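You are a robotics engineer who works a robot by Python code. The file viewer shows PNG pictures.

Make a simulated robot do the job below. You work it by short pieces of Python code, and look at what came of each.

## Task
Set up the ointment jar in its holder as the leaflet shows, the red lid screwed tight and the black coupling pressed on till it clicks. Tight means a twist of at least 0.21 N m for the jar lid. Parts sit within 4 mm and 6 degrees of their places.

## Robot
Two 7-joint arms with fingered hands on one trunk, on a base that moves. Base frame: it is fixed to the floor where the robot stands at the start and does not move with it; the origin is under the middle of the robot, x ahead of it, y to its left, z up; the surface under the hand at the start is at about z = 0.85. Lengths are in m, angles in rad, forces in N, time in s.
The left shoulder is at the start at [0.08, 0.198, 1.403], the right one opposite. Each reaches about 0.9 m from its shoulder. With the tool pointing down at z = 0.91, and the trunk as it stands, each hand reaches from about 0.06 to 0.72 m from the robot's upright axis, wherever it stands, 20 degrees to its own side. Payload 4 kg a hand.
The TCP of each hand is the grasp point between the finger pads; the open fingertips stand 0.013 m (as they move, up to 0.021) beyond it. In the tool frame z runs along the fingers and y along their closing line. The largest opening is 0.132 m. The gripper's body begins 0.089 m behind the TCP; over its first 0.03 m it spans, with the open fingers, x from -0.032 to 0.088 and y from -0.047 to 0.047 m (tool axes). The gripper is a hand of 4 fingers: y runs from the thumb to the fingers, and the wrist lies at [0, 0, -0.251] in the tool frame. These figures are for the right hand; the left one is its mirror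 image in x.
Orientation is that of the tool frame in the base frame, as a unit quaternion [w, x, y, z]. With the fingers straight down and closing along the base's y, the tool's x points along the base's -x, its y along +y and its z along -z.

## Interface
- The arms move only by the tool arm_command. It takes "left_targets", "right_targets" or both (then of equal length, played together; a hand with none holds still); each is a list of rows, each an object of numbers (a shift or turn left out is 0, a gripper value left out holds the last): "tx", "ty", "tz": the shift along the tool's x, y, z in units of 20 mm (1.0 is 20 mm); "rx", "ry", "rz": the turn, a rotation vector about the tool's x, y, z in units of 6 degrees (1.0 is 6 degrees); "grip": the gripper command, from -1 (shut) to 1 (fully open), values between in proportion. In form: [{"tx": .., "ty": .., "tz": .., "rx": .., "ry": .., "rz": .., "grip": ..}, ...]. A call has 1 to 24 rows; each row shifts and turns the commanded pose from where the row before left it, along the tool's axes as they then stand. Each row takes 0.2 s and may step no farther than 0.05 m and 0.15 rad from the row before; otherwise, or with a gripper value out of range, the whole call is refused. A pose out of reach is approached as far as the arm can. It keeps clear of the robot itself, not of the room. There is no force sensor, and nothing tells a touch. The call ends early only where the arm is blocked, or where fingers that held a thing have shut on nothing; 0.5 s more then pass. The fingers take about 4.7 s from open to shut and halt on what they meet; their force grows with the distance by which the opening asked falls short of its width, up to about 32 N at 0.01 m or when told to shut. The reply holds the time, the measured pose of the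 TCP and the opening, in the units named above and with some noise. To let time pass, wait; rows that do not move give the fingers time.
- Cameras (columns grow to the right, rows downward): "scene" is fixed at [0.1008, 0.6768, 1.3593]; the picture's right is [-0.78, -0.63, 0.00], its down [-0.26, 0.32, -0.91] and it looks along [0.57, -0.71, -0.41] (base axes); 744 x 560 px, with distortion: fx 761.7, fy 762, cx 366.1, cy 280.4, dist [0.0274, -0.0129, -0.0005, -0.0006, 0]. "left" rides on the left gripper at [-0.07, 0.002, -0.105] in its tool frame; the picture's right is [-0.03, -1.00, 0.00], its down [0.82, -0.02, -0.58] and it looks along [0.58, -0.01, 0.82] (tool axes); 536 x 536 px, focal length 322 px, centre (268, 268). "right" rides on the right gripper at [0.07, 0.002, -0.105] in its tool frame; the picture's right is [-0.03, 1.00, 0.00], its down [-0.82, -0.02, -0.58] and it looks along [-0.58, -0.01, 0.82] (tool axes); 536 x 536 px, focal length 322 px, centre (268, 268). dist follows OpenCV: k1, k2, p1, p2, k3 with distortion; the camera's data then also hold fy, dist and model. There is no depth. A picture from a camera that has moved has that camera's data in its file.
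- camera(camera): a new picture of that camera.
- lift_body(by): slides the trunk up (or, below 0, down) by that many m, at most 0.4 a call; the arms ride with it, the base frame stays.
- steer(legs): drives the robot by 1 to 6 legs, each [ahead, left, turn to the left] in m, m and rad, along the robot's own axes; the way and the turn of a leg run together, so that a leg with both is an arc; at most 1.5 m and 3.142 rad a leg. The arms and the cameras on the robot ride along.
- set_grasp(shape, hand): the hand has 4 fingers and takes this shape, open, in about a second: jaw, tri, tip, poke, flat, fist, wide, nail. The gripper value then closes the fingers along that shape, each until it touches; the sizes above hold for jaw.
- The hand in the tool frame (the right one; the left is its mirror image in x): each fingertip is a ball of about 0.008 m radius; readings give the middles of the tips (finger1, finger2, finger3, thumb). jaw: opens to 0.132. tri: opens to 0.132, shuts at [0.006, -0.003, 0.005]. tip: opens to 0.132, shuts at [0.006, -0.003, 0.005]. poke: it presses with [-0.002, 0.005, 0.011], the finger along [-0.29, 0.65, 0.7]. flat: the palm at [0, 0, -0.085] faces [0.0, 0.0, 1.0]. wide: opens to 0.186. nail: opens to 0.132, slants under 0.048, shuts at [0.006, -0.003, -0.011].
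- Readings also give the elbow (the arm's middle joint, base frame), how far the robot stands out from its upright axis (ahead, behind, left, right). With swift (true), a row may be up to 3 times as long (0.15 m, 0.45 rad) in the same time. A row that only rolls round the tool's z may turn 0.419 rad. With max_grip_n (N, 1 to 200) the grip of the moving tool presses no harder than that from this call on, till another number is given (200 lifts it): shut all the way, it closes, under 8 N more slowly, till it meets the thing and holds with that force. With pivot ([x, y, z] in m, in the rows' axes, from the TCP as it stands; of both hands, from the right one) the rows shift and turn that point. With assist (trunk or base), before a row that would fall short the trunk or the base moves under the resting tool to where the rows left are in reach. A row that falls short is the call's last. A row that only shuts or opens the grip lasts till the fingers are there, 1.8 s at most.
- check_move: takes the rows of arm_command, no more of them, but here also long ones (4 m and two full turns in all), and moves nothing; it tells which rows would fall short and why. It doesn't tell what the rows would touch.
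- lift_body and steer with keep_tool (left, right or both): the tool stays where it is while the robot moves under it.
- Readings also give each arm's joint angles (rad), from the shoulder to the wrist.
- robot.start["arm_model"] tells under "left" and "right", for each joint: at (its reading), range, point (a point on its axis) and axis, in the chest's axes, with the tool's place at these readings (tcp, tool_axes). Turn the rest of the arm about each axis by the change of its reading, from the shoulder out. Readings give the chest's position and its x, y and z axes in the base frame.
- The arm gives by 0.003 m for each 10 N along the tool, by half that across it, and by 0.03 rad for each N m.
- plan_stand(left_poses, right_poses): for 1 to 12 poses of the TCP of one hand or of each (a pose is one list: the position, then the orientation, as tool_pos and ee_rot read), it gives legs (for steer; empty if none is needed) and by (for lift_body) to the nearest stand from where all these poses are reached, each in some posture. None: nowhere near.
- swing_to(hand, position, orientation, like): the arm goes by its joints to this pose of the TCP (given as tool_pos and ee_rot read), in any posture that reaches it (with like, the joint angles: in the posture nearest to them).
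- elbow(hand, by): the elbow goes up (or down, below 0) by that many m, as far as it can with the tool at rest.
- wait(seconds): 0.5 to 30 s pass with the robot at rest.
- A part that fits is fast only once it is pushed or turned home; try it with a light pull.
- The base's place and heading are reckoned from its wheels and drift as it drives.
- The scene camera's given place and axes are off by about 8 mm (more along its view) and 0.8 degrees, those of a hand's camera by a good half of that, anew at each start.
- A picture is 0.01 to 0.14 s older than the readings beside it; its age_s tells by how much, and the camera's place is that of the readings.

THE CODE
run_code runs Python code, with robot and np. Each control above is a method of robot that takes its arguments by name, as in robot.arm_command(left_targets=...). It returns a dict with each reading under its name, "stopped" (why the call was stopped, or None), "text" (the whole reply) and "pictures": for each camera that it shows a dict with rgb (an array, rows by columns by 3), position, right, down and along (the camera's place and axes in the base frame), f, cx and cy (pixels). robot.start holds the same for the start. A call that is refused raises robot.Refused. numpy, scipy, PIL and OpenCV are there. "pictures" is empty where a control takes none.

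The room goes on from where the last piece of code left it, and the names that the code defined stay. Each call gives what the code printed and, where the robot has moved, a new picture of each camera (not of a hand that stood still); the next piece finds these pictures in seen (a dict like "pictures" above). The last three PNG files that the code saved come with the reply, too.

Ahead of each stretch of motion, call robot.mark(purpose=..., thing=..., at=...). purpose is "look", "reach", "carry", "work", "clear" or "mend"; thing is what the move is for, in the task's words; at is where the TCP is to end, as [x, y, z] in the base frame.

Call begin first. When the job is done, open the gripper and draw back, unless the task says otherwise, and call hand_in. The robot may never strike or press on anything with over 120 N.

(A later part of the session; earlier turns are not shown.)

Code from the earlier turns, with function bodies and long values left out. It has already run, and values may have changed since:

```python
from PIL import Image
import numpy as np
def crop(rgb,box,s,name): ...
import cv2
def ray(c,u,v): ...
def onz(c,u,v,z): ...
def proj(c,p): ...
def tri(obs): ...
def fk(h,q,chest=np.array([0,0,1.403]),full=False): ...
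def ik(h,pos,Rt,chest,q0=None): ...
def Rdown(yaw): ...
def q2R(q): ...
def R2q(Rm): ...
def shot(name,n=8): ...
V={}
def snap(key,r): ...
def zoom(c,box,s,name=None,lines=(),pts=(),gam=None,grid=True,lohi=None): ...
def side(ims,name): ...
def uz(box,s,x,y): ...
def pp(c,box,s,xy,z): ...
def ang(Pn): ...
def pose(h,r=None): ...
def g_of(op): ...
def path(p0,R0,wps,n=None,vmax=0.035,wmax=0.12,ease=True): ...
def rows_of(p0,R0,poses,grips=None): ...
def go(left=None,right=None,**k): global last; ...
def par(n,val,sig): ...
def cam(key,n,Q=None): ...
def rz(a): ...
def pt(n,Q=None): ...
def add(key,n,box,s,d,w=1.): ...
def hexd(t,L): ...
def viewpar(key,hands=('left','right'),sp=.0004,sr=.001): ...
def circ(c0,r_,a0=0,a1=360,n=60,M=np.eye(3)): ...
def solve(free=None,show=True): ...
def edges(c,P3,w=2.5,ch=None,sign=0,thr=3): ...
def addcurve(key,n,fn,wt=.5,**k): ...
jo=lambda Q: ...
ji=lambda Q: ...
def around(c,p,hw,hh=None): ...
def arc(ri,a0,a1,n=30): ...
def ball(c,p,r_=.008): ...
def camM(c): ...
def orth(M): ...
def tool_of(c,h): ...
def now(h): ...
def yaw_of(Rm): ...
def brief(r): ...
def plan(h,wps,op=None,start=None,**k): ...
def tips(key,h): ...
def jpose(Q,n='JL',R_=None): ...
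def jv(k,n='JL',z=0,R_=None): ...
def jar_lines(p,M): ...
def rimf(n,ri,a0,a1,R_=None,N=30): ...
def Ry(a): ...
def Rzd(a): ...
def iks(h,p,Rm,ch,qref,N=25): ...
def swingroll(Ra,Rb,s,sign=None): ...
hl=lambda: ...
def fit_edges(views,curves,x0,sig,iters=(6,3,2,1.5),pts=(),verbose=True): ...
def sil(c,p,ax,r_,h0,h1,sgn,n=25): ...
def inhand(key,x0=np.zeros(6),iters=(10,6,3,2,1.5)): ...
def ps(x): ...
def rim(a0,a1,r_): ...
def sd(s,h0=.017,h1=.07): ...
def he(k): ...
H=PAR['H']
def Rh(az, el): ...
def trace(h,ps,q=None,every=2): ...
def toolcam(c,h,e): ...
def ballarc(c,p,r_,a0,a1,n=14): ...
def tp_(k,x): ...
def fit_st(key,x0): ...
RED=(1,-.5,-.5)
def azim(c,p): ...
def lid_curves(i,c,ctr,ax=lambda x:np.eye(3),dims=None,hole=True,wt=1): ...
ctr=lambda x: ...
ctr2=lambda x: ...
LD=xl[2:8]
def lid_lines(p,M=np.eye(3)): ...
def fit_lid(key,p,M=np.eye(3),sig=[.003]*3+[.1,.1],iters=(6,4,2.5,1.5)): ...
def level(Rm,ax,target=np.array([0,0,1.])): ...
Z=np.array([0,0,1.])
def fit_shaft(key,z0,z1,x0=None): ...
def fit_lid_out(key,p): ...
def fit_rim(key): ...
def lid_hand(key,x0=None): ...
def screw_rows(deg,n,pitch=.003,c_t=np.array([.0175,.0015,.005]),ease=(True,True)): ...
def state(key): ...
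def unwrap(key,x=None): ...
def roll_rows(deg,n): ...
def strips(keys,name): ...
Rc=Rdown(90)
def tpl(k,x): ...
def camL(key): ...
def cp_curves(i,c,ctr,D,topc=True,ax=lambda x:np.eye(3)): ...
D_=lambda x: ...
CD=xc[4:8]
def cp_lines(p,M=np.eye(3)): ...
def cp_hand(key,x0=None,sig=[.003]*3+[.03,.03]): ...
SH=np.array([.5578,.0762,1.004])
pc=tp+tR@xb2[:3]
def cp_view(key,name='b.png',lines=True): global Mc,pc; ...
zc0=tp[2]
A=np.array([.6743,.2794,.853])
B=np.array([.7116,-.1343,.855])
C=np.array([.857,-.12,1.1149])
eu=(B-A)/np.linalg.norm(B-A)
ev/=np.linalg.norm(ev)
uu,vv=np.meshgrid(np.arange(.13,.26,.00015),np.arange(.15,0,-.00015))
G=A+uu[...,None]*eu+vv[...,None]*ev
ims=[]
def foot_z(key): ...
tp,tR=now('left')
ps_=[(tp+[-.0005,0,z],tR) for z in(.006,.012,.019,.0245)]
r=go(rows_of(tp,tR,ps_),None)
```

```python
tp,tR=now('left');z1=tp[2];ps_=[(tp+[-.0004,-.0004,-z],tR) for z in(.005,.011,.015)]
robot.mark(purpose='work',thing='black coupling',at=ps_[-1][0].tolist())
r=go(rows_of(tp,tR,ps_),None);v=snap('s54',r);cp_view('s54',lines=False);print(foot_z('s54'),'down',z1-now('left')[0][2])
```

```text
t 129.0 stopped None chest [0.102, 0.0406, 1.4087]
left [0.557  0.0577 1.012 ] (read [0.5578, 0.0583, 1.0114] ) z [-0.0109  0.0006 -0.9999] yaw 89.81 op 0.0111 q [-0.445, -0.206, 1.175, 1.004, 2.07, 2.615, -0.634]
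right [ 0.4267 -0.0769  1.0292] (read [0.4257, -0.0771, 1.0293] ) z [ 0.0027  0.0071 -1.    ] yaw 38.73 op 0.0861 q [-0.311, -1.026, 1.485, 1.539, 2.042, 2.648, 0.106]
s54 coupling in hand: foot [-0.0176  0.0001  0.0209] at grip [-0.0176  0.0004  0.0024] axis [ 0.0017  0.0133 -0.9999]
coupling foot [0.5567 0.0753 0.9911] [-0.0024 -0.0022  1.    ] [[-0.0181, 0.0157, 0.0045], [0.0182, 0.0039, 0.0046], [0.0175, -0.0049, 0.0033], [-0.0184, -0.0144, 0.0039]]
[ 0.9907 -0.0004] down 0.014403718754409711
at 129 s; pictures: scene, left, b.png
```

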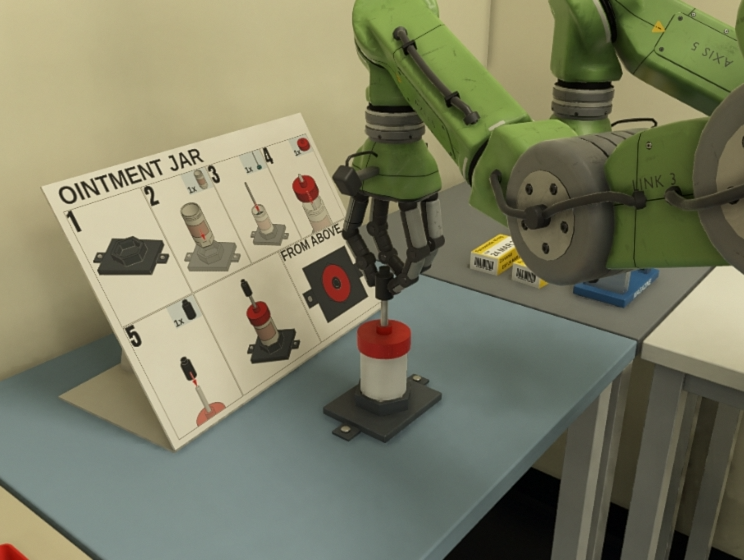

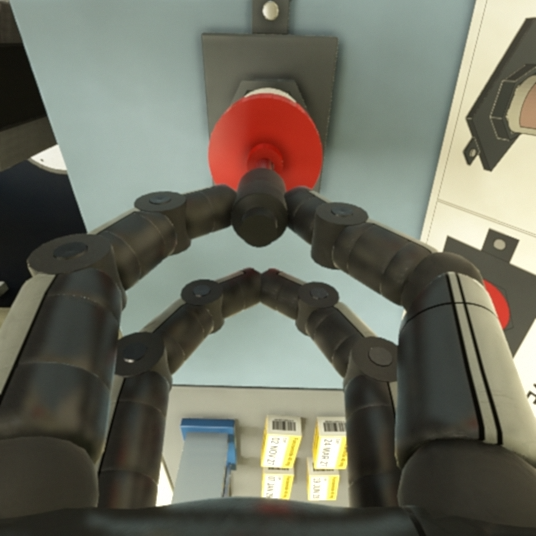

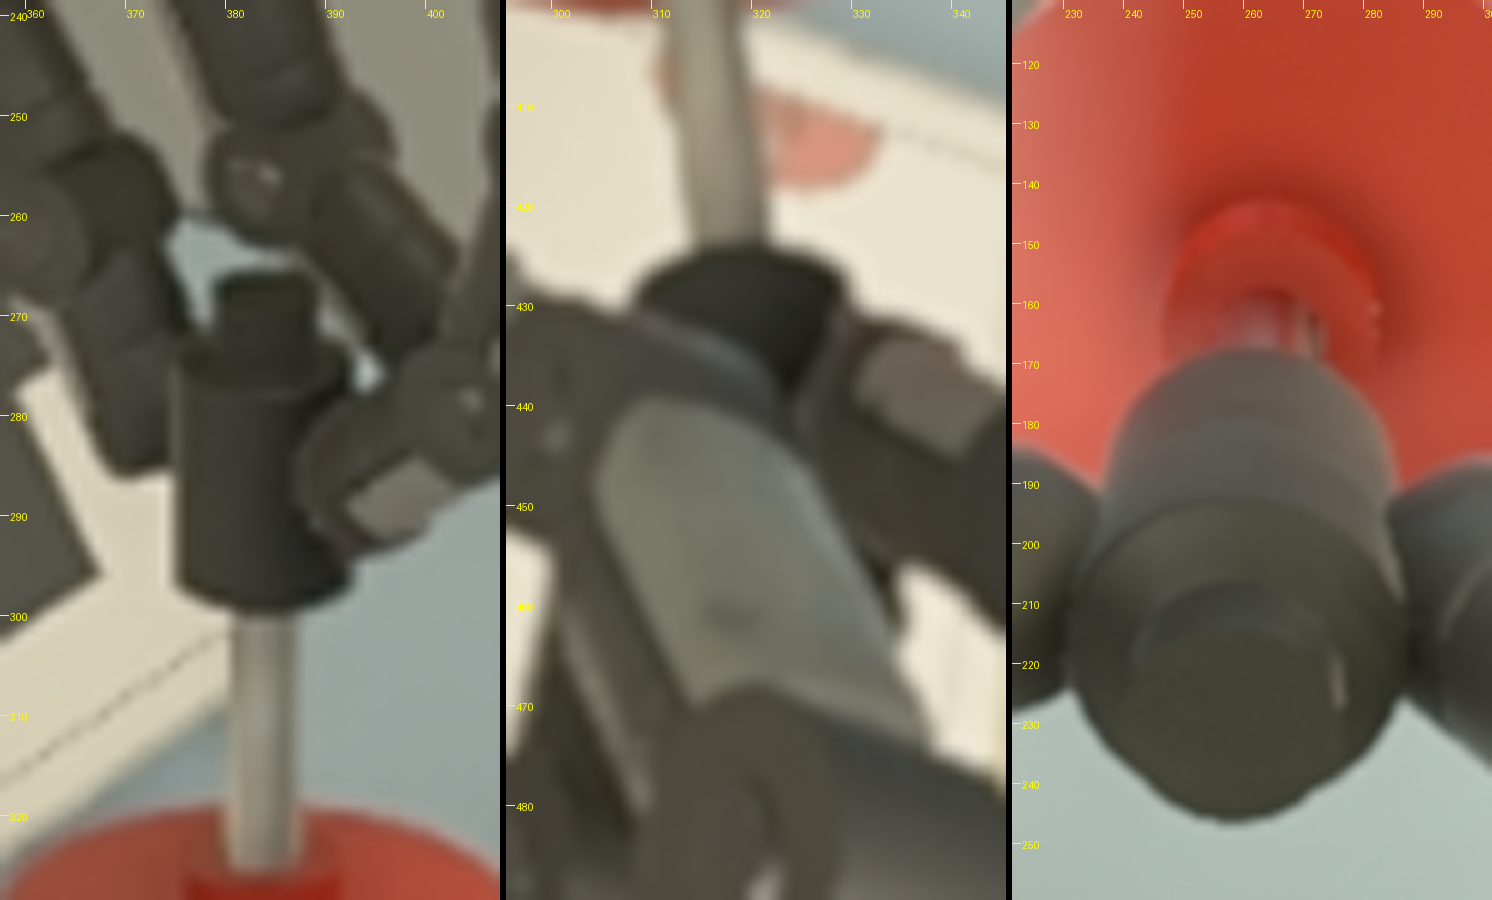

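```python
tp,tR=now('left');end=[.50,.25,1.07]
rl=[{'grip':g_of(.04)}]+plan('left',[(tp+[0,.003,.045],Rc),(end,Rc)],op=(.04,.08),vmax=.03)
t=robot.check_move(left_targets=rl)['text'];assert 'every row' in t,t
robot.mark(purpose='clear',thing='black coupling',at=end)
r=go(rl,None);v=snap('s55',r);pc=np.array([*SH[:2],.991]);print(foot_z('s55'))
cs,cr,cl=cam('s55','scene'),cam('s55','right'),cam('s55','left');m=[H[0],H[1],.94];ln=[np.array([[H[0],H[1],1.025],[H[0],H[1],1.04]])]
side([zoom(cs,around(cs,m,55,100),5,lines=ln,gam=.8),zoom(cr,around(cr,m,55,110),4.5,lines=ln,gam=.8,grid=False).rotate(180),zoom(cl,around(cl,m,75,135),3.7,lines=ln,gam=.8,grid=False).rotate(180)],'a.png')
```

```text
t 133.0 stopped None chest [0.102, 0.0406, 1.4046]
left [0.4999 0.2494 1.0682] (read [0.5006, 0.2501, 1.068] ) z [ 0.005   0.0012 -1.    ] yaw 89.91 op 0.0769 q [0.035, -0.789, 1.663, 1.19, 1.857, 2.848, -1.321]
right [ 0.4265 -0.0768  1.0291] (read [0.4255, -0.077, 1.0292] ) z [ 0.0028  0.0069 -1.    ] yaw 38.73 op 0.0861 q [-0.309, -1.033, 1.503, 1.534, 2.035, 2.656, 0.098]
[ 0.9946 -0.0017]
at 133 s; pictures: scene, left, a.png
```

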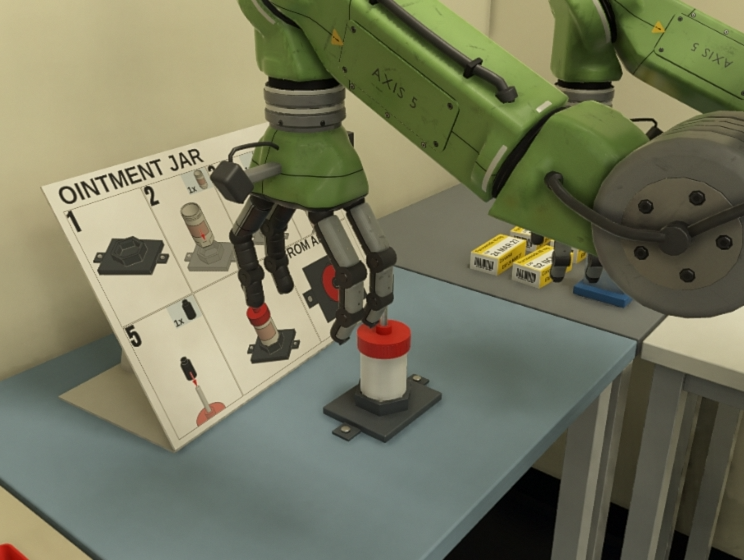

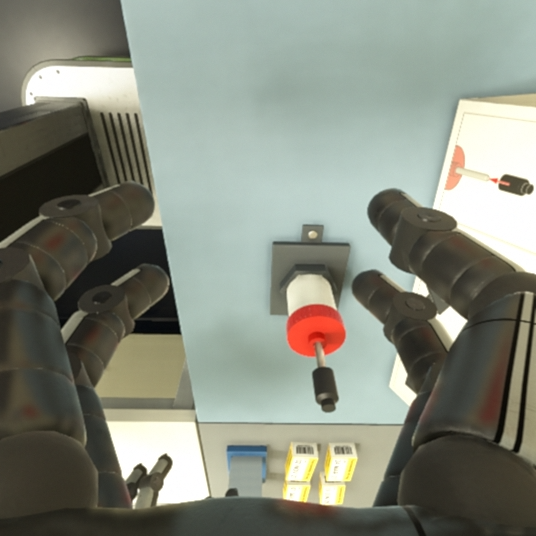

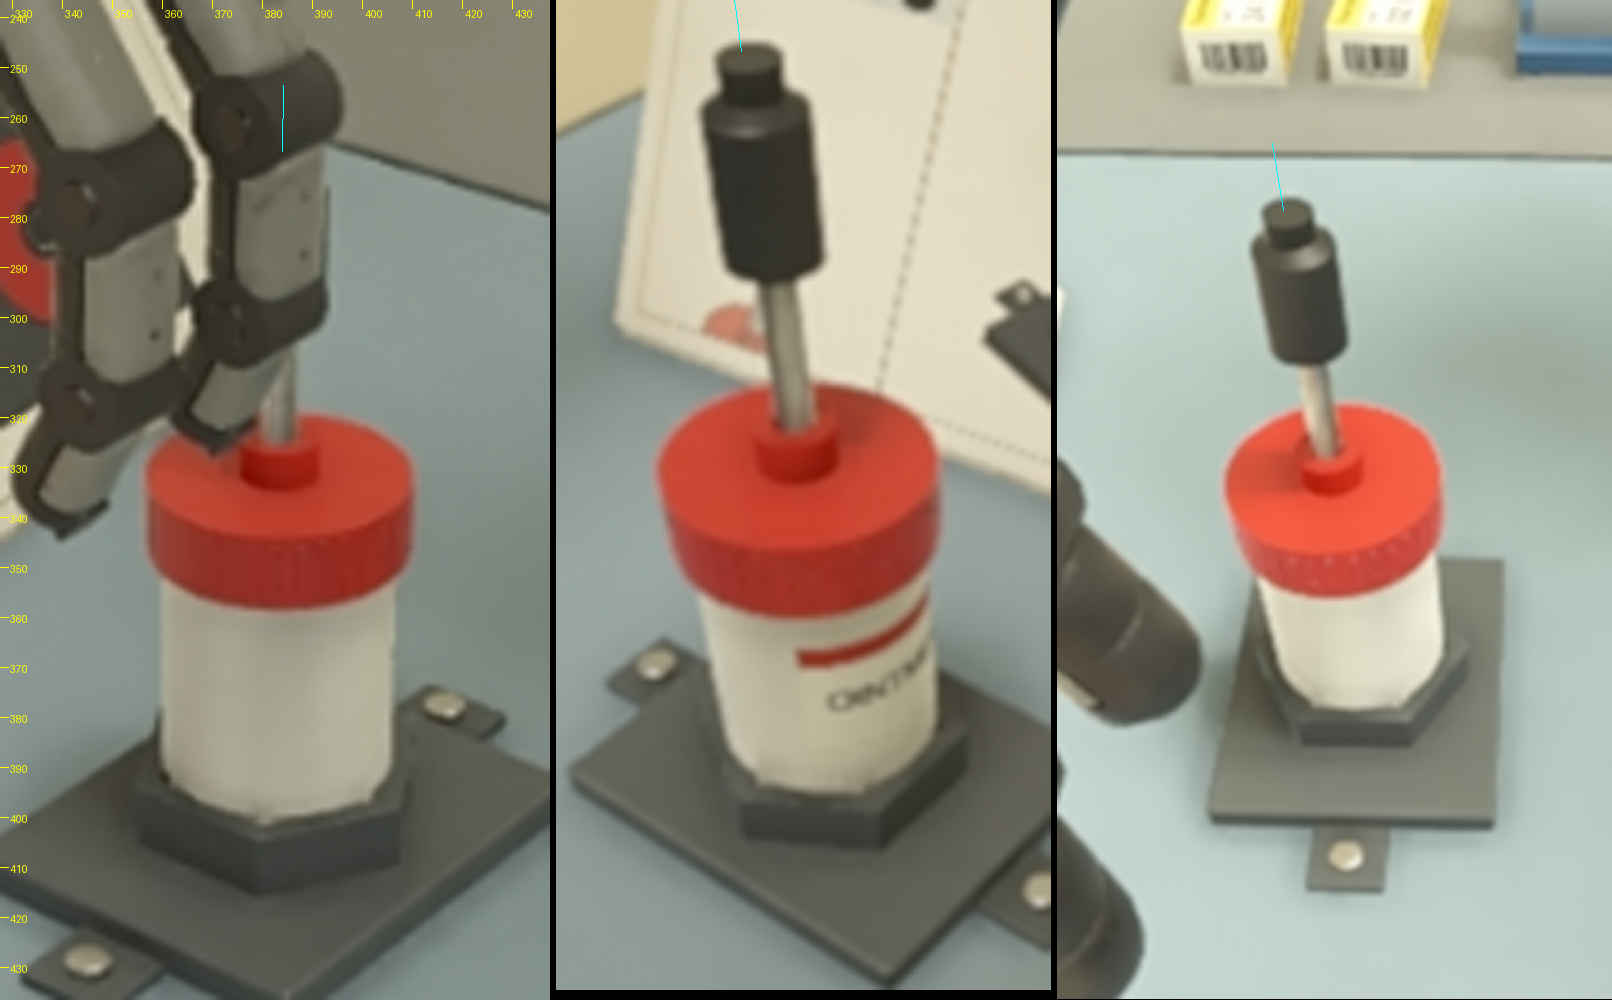

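```python
views=[cs,cr,cl];cur=[]
for i,c in enumerate(views):
    a=azim(c,np.array(m));cur+=[(i,(lambda a:lambda x,c:circ(x[:3],LD[0],a-60,a+60,25))(a),{'ch':RED})]+[(i,(lambda s:lambda x,c:sil(c,x[:3],Z,LD[0],.002,.014,s,8))(s),{'ch':RED}) for s in(1,-1)]
xL,_=fit_edges(views,cur,[H[0],H[1],.9295],[.003]*3,(3,2,1.5))
cur=[]
for i in(1,2):
    a=azim(views[i],np.array(m));cur+=[(i,(lambda a:lambda x,c:circ(x[:3],CD[0],a-70,a+70,20))(a),{})]+[(i,(lambda s:lambda x,c:sil(c,x[:3],np.array([x[3],x[4],1]),CD[0],.002,.023,s,12))(s),{}) for s in(1,-1)]
xC,_=fit_edges(views,cur,[H[0],H[1],.991,0,0],[.003]*3+[.1]*2,(3,2,1.5))
print('holder',H[:2],'lid',xL,'coupling',xC)
ims=[]
for c in views:
    ln=[np.array([[H[0],H[1],.8745]+Rzd(60*k+d)@[r_,0,0] for r_ in(.028,.034)]) for k in range(6) for d in(-6,6) if np.cos(np.radians(60*k-azim(c,np.array(m))))>.4]
    ims.append(zoom(c,around(c,[H[0],H[1],.874],32,26),9,lines=ln,grid=False))
side(ims,'a.png')
side([zoom(V['s1']['scene'],(440,220,660,320),4),zoom(cs,(440,220,660,320),4)],'b.png')
```

```text
fit [0.5579 0.0754 0.9304] sd [0.0002 0.0001 0.0001] med res 0.29 [25, 8, 8, 25, 8, 8, 25, 8, 8]
fit [ 0.5575  0.0749  0.9906  0.0003 -0.0756] sd [0.0002 0.0002 0.0001 0.0136 0.0181] med res 0.29 [20, 12, 12, 20, 12, 12]
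holder [0.5578 0.0756] lid [0.5579 0.0754 0.9304] coupling [ 0.5575  0.0749  0.9906  0.0003 -0.0756]
at 133 s; pictures: a.png, b.png
```

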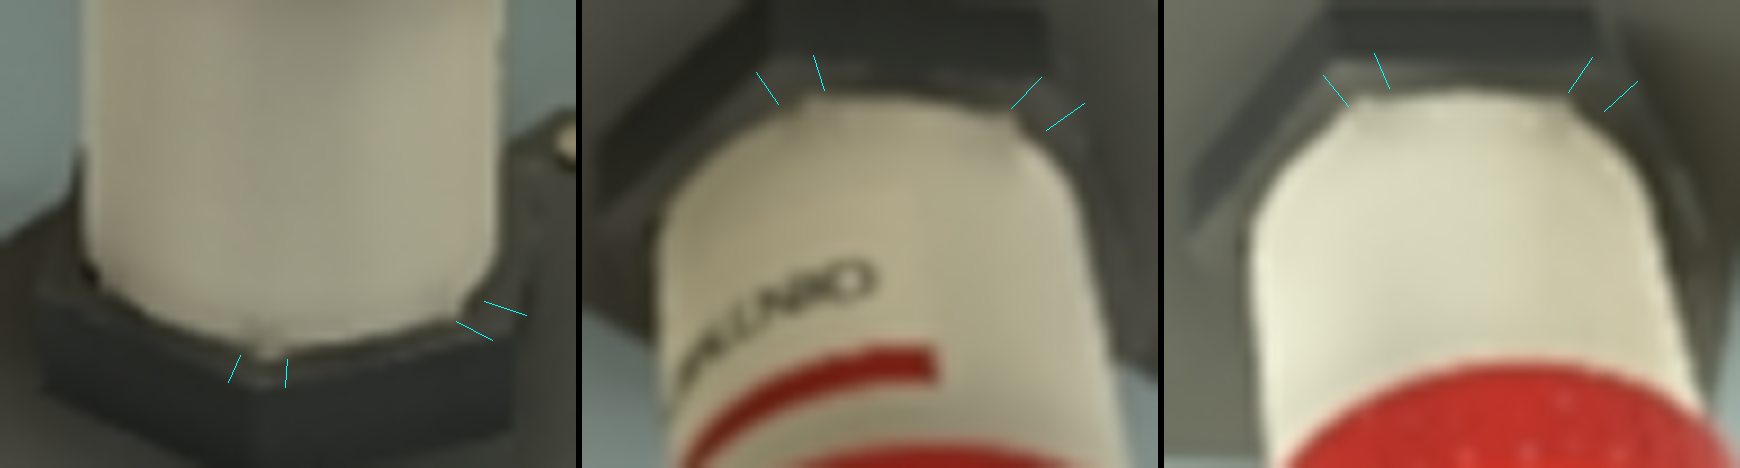

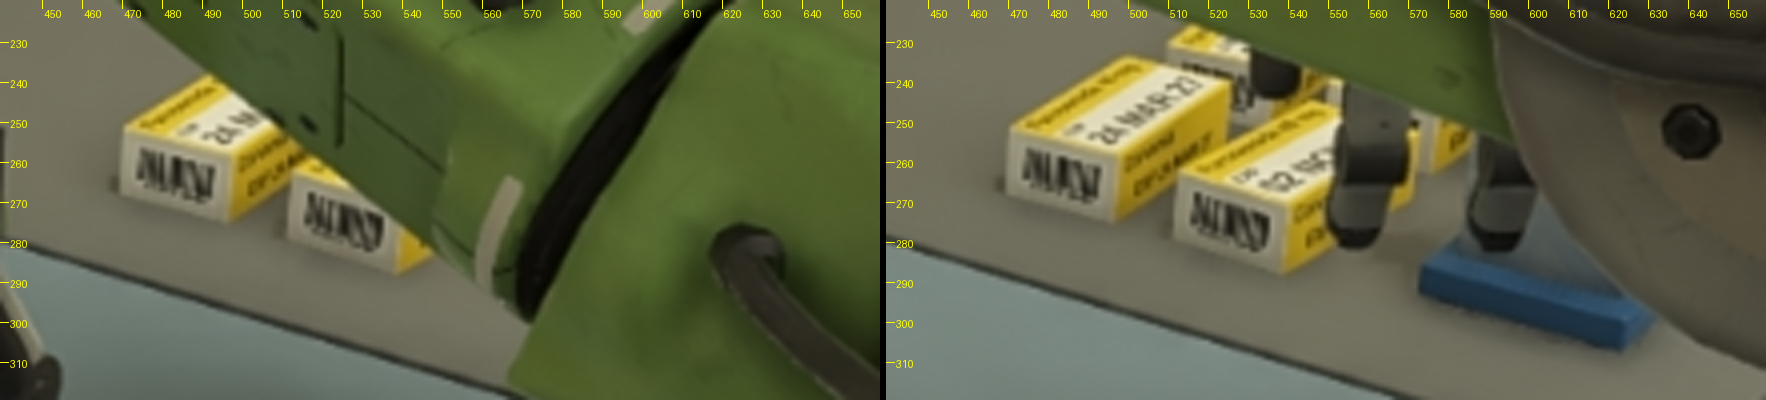

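```python
ims=[]
for c in(cr,cl):
    ln=cp_lines(xC[:3])+[sil(c,xC[:3],Z,CD[0],0,.026,s) for s in(1,-1)]+[sil(c,xC[:3],Z,.004,-.035,-.005,s) for s in(1,-1)]
    ims+=[zoom(c,around(c,xC[:3],22,50),9,lines=l,grid=False,gam=.7).rotate(180) for l in([],ln)]
side(ims,'a.png')
```

```text
at 133 s; pictures: a.png
```

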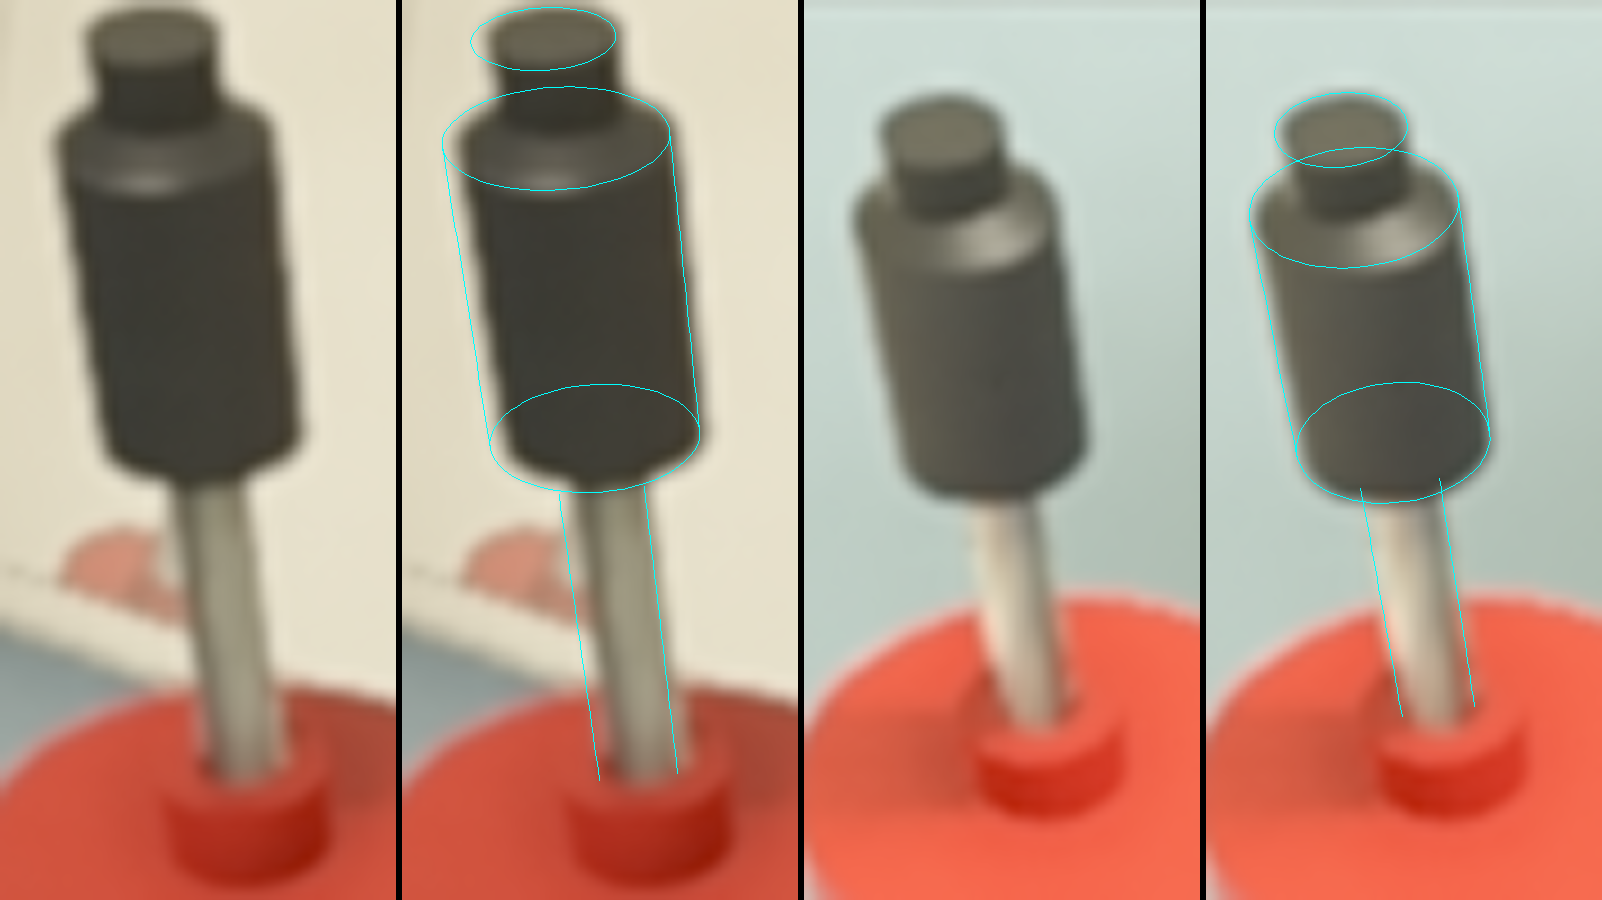

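Request:
hand_in()

```text
Handed in.
```

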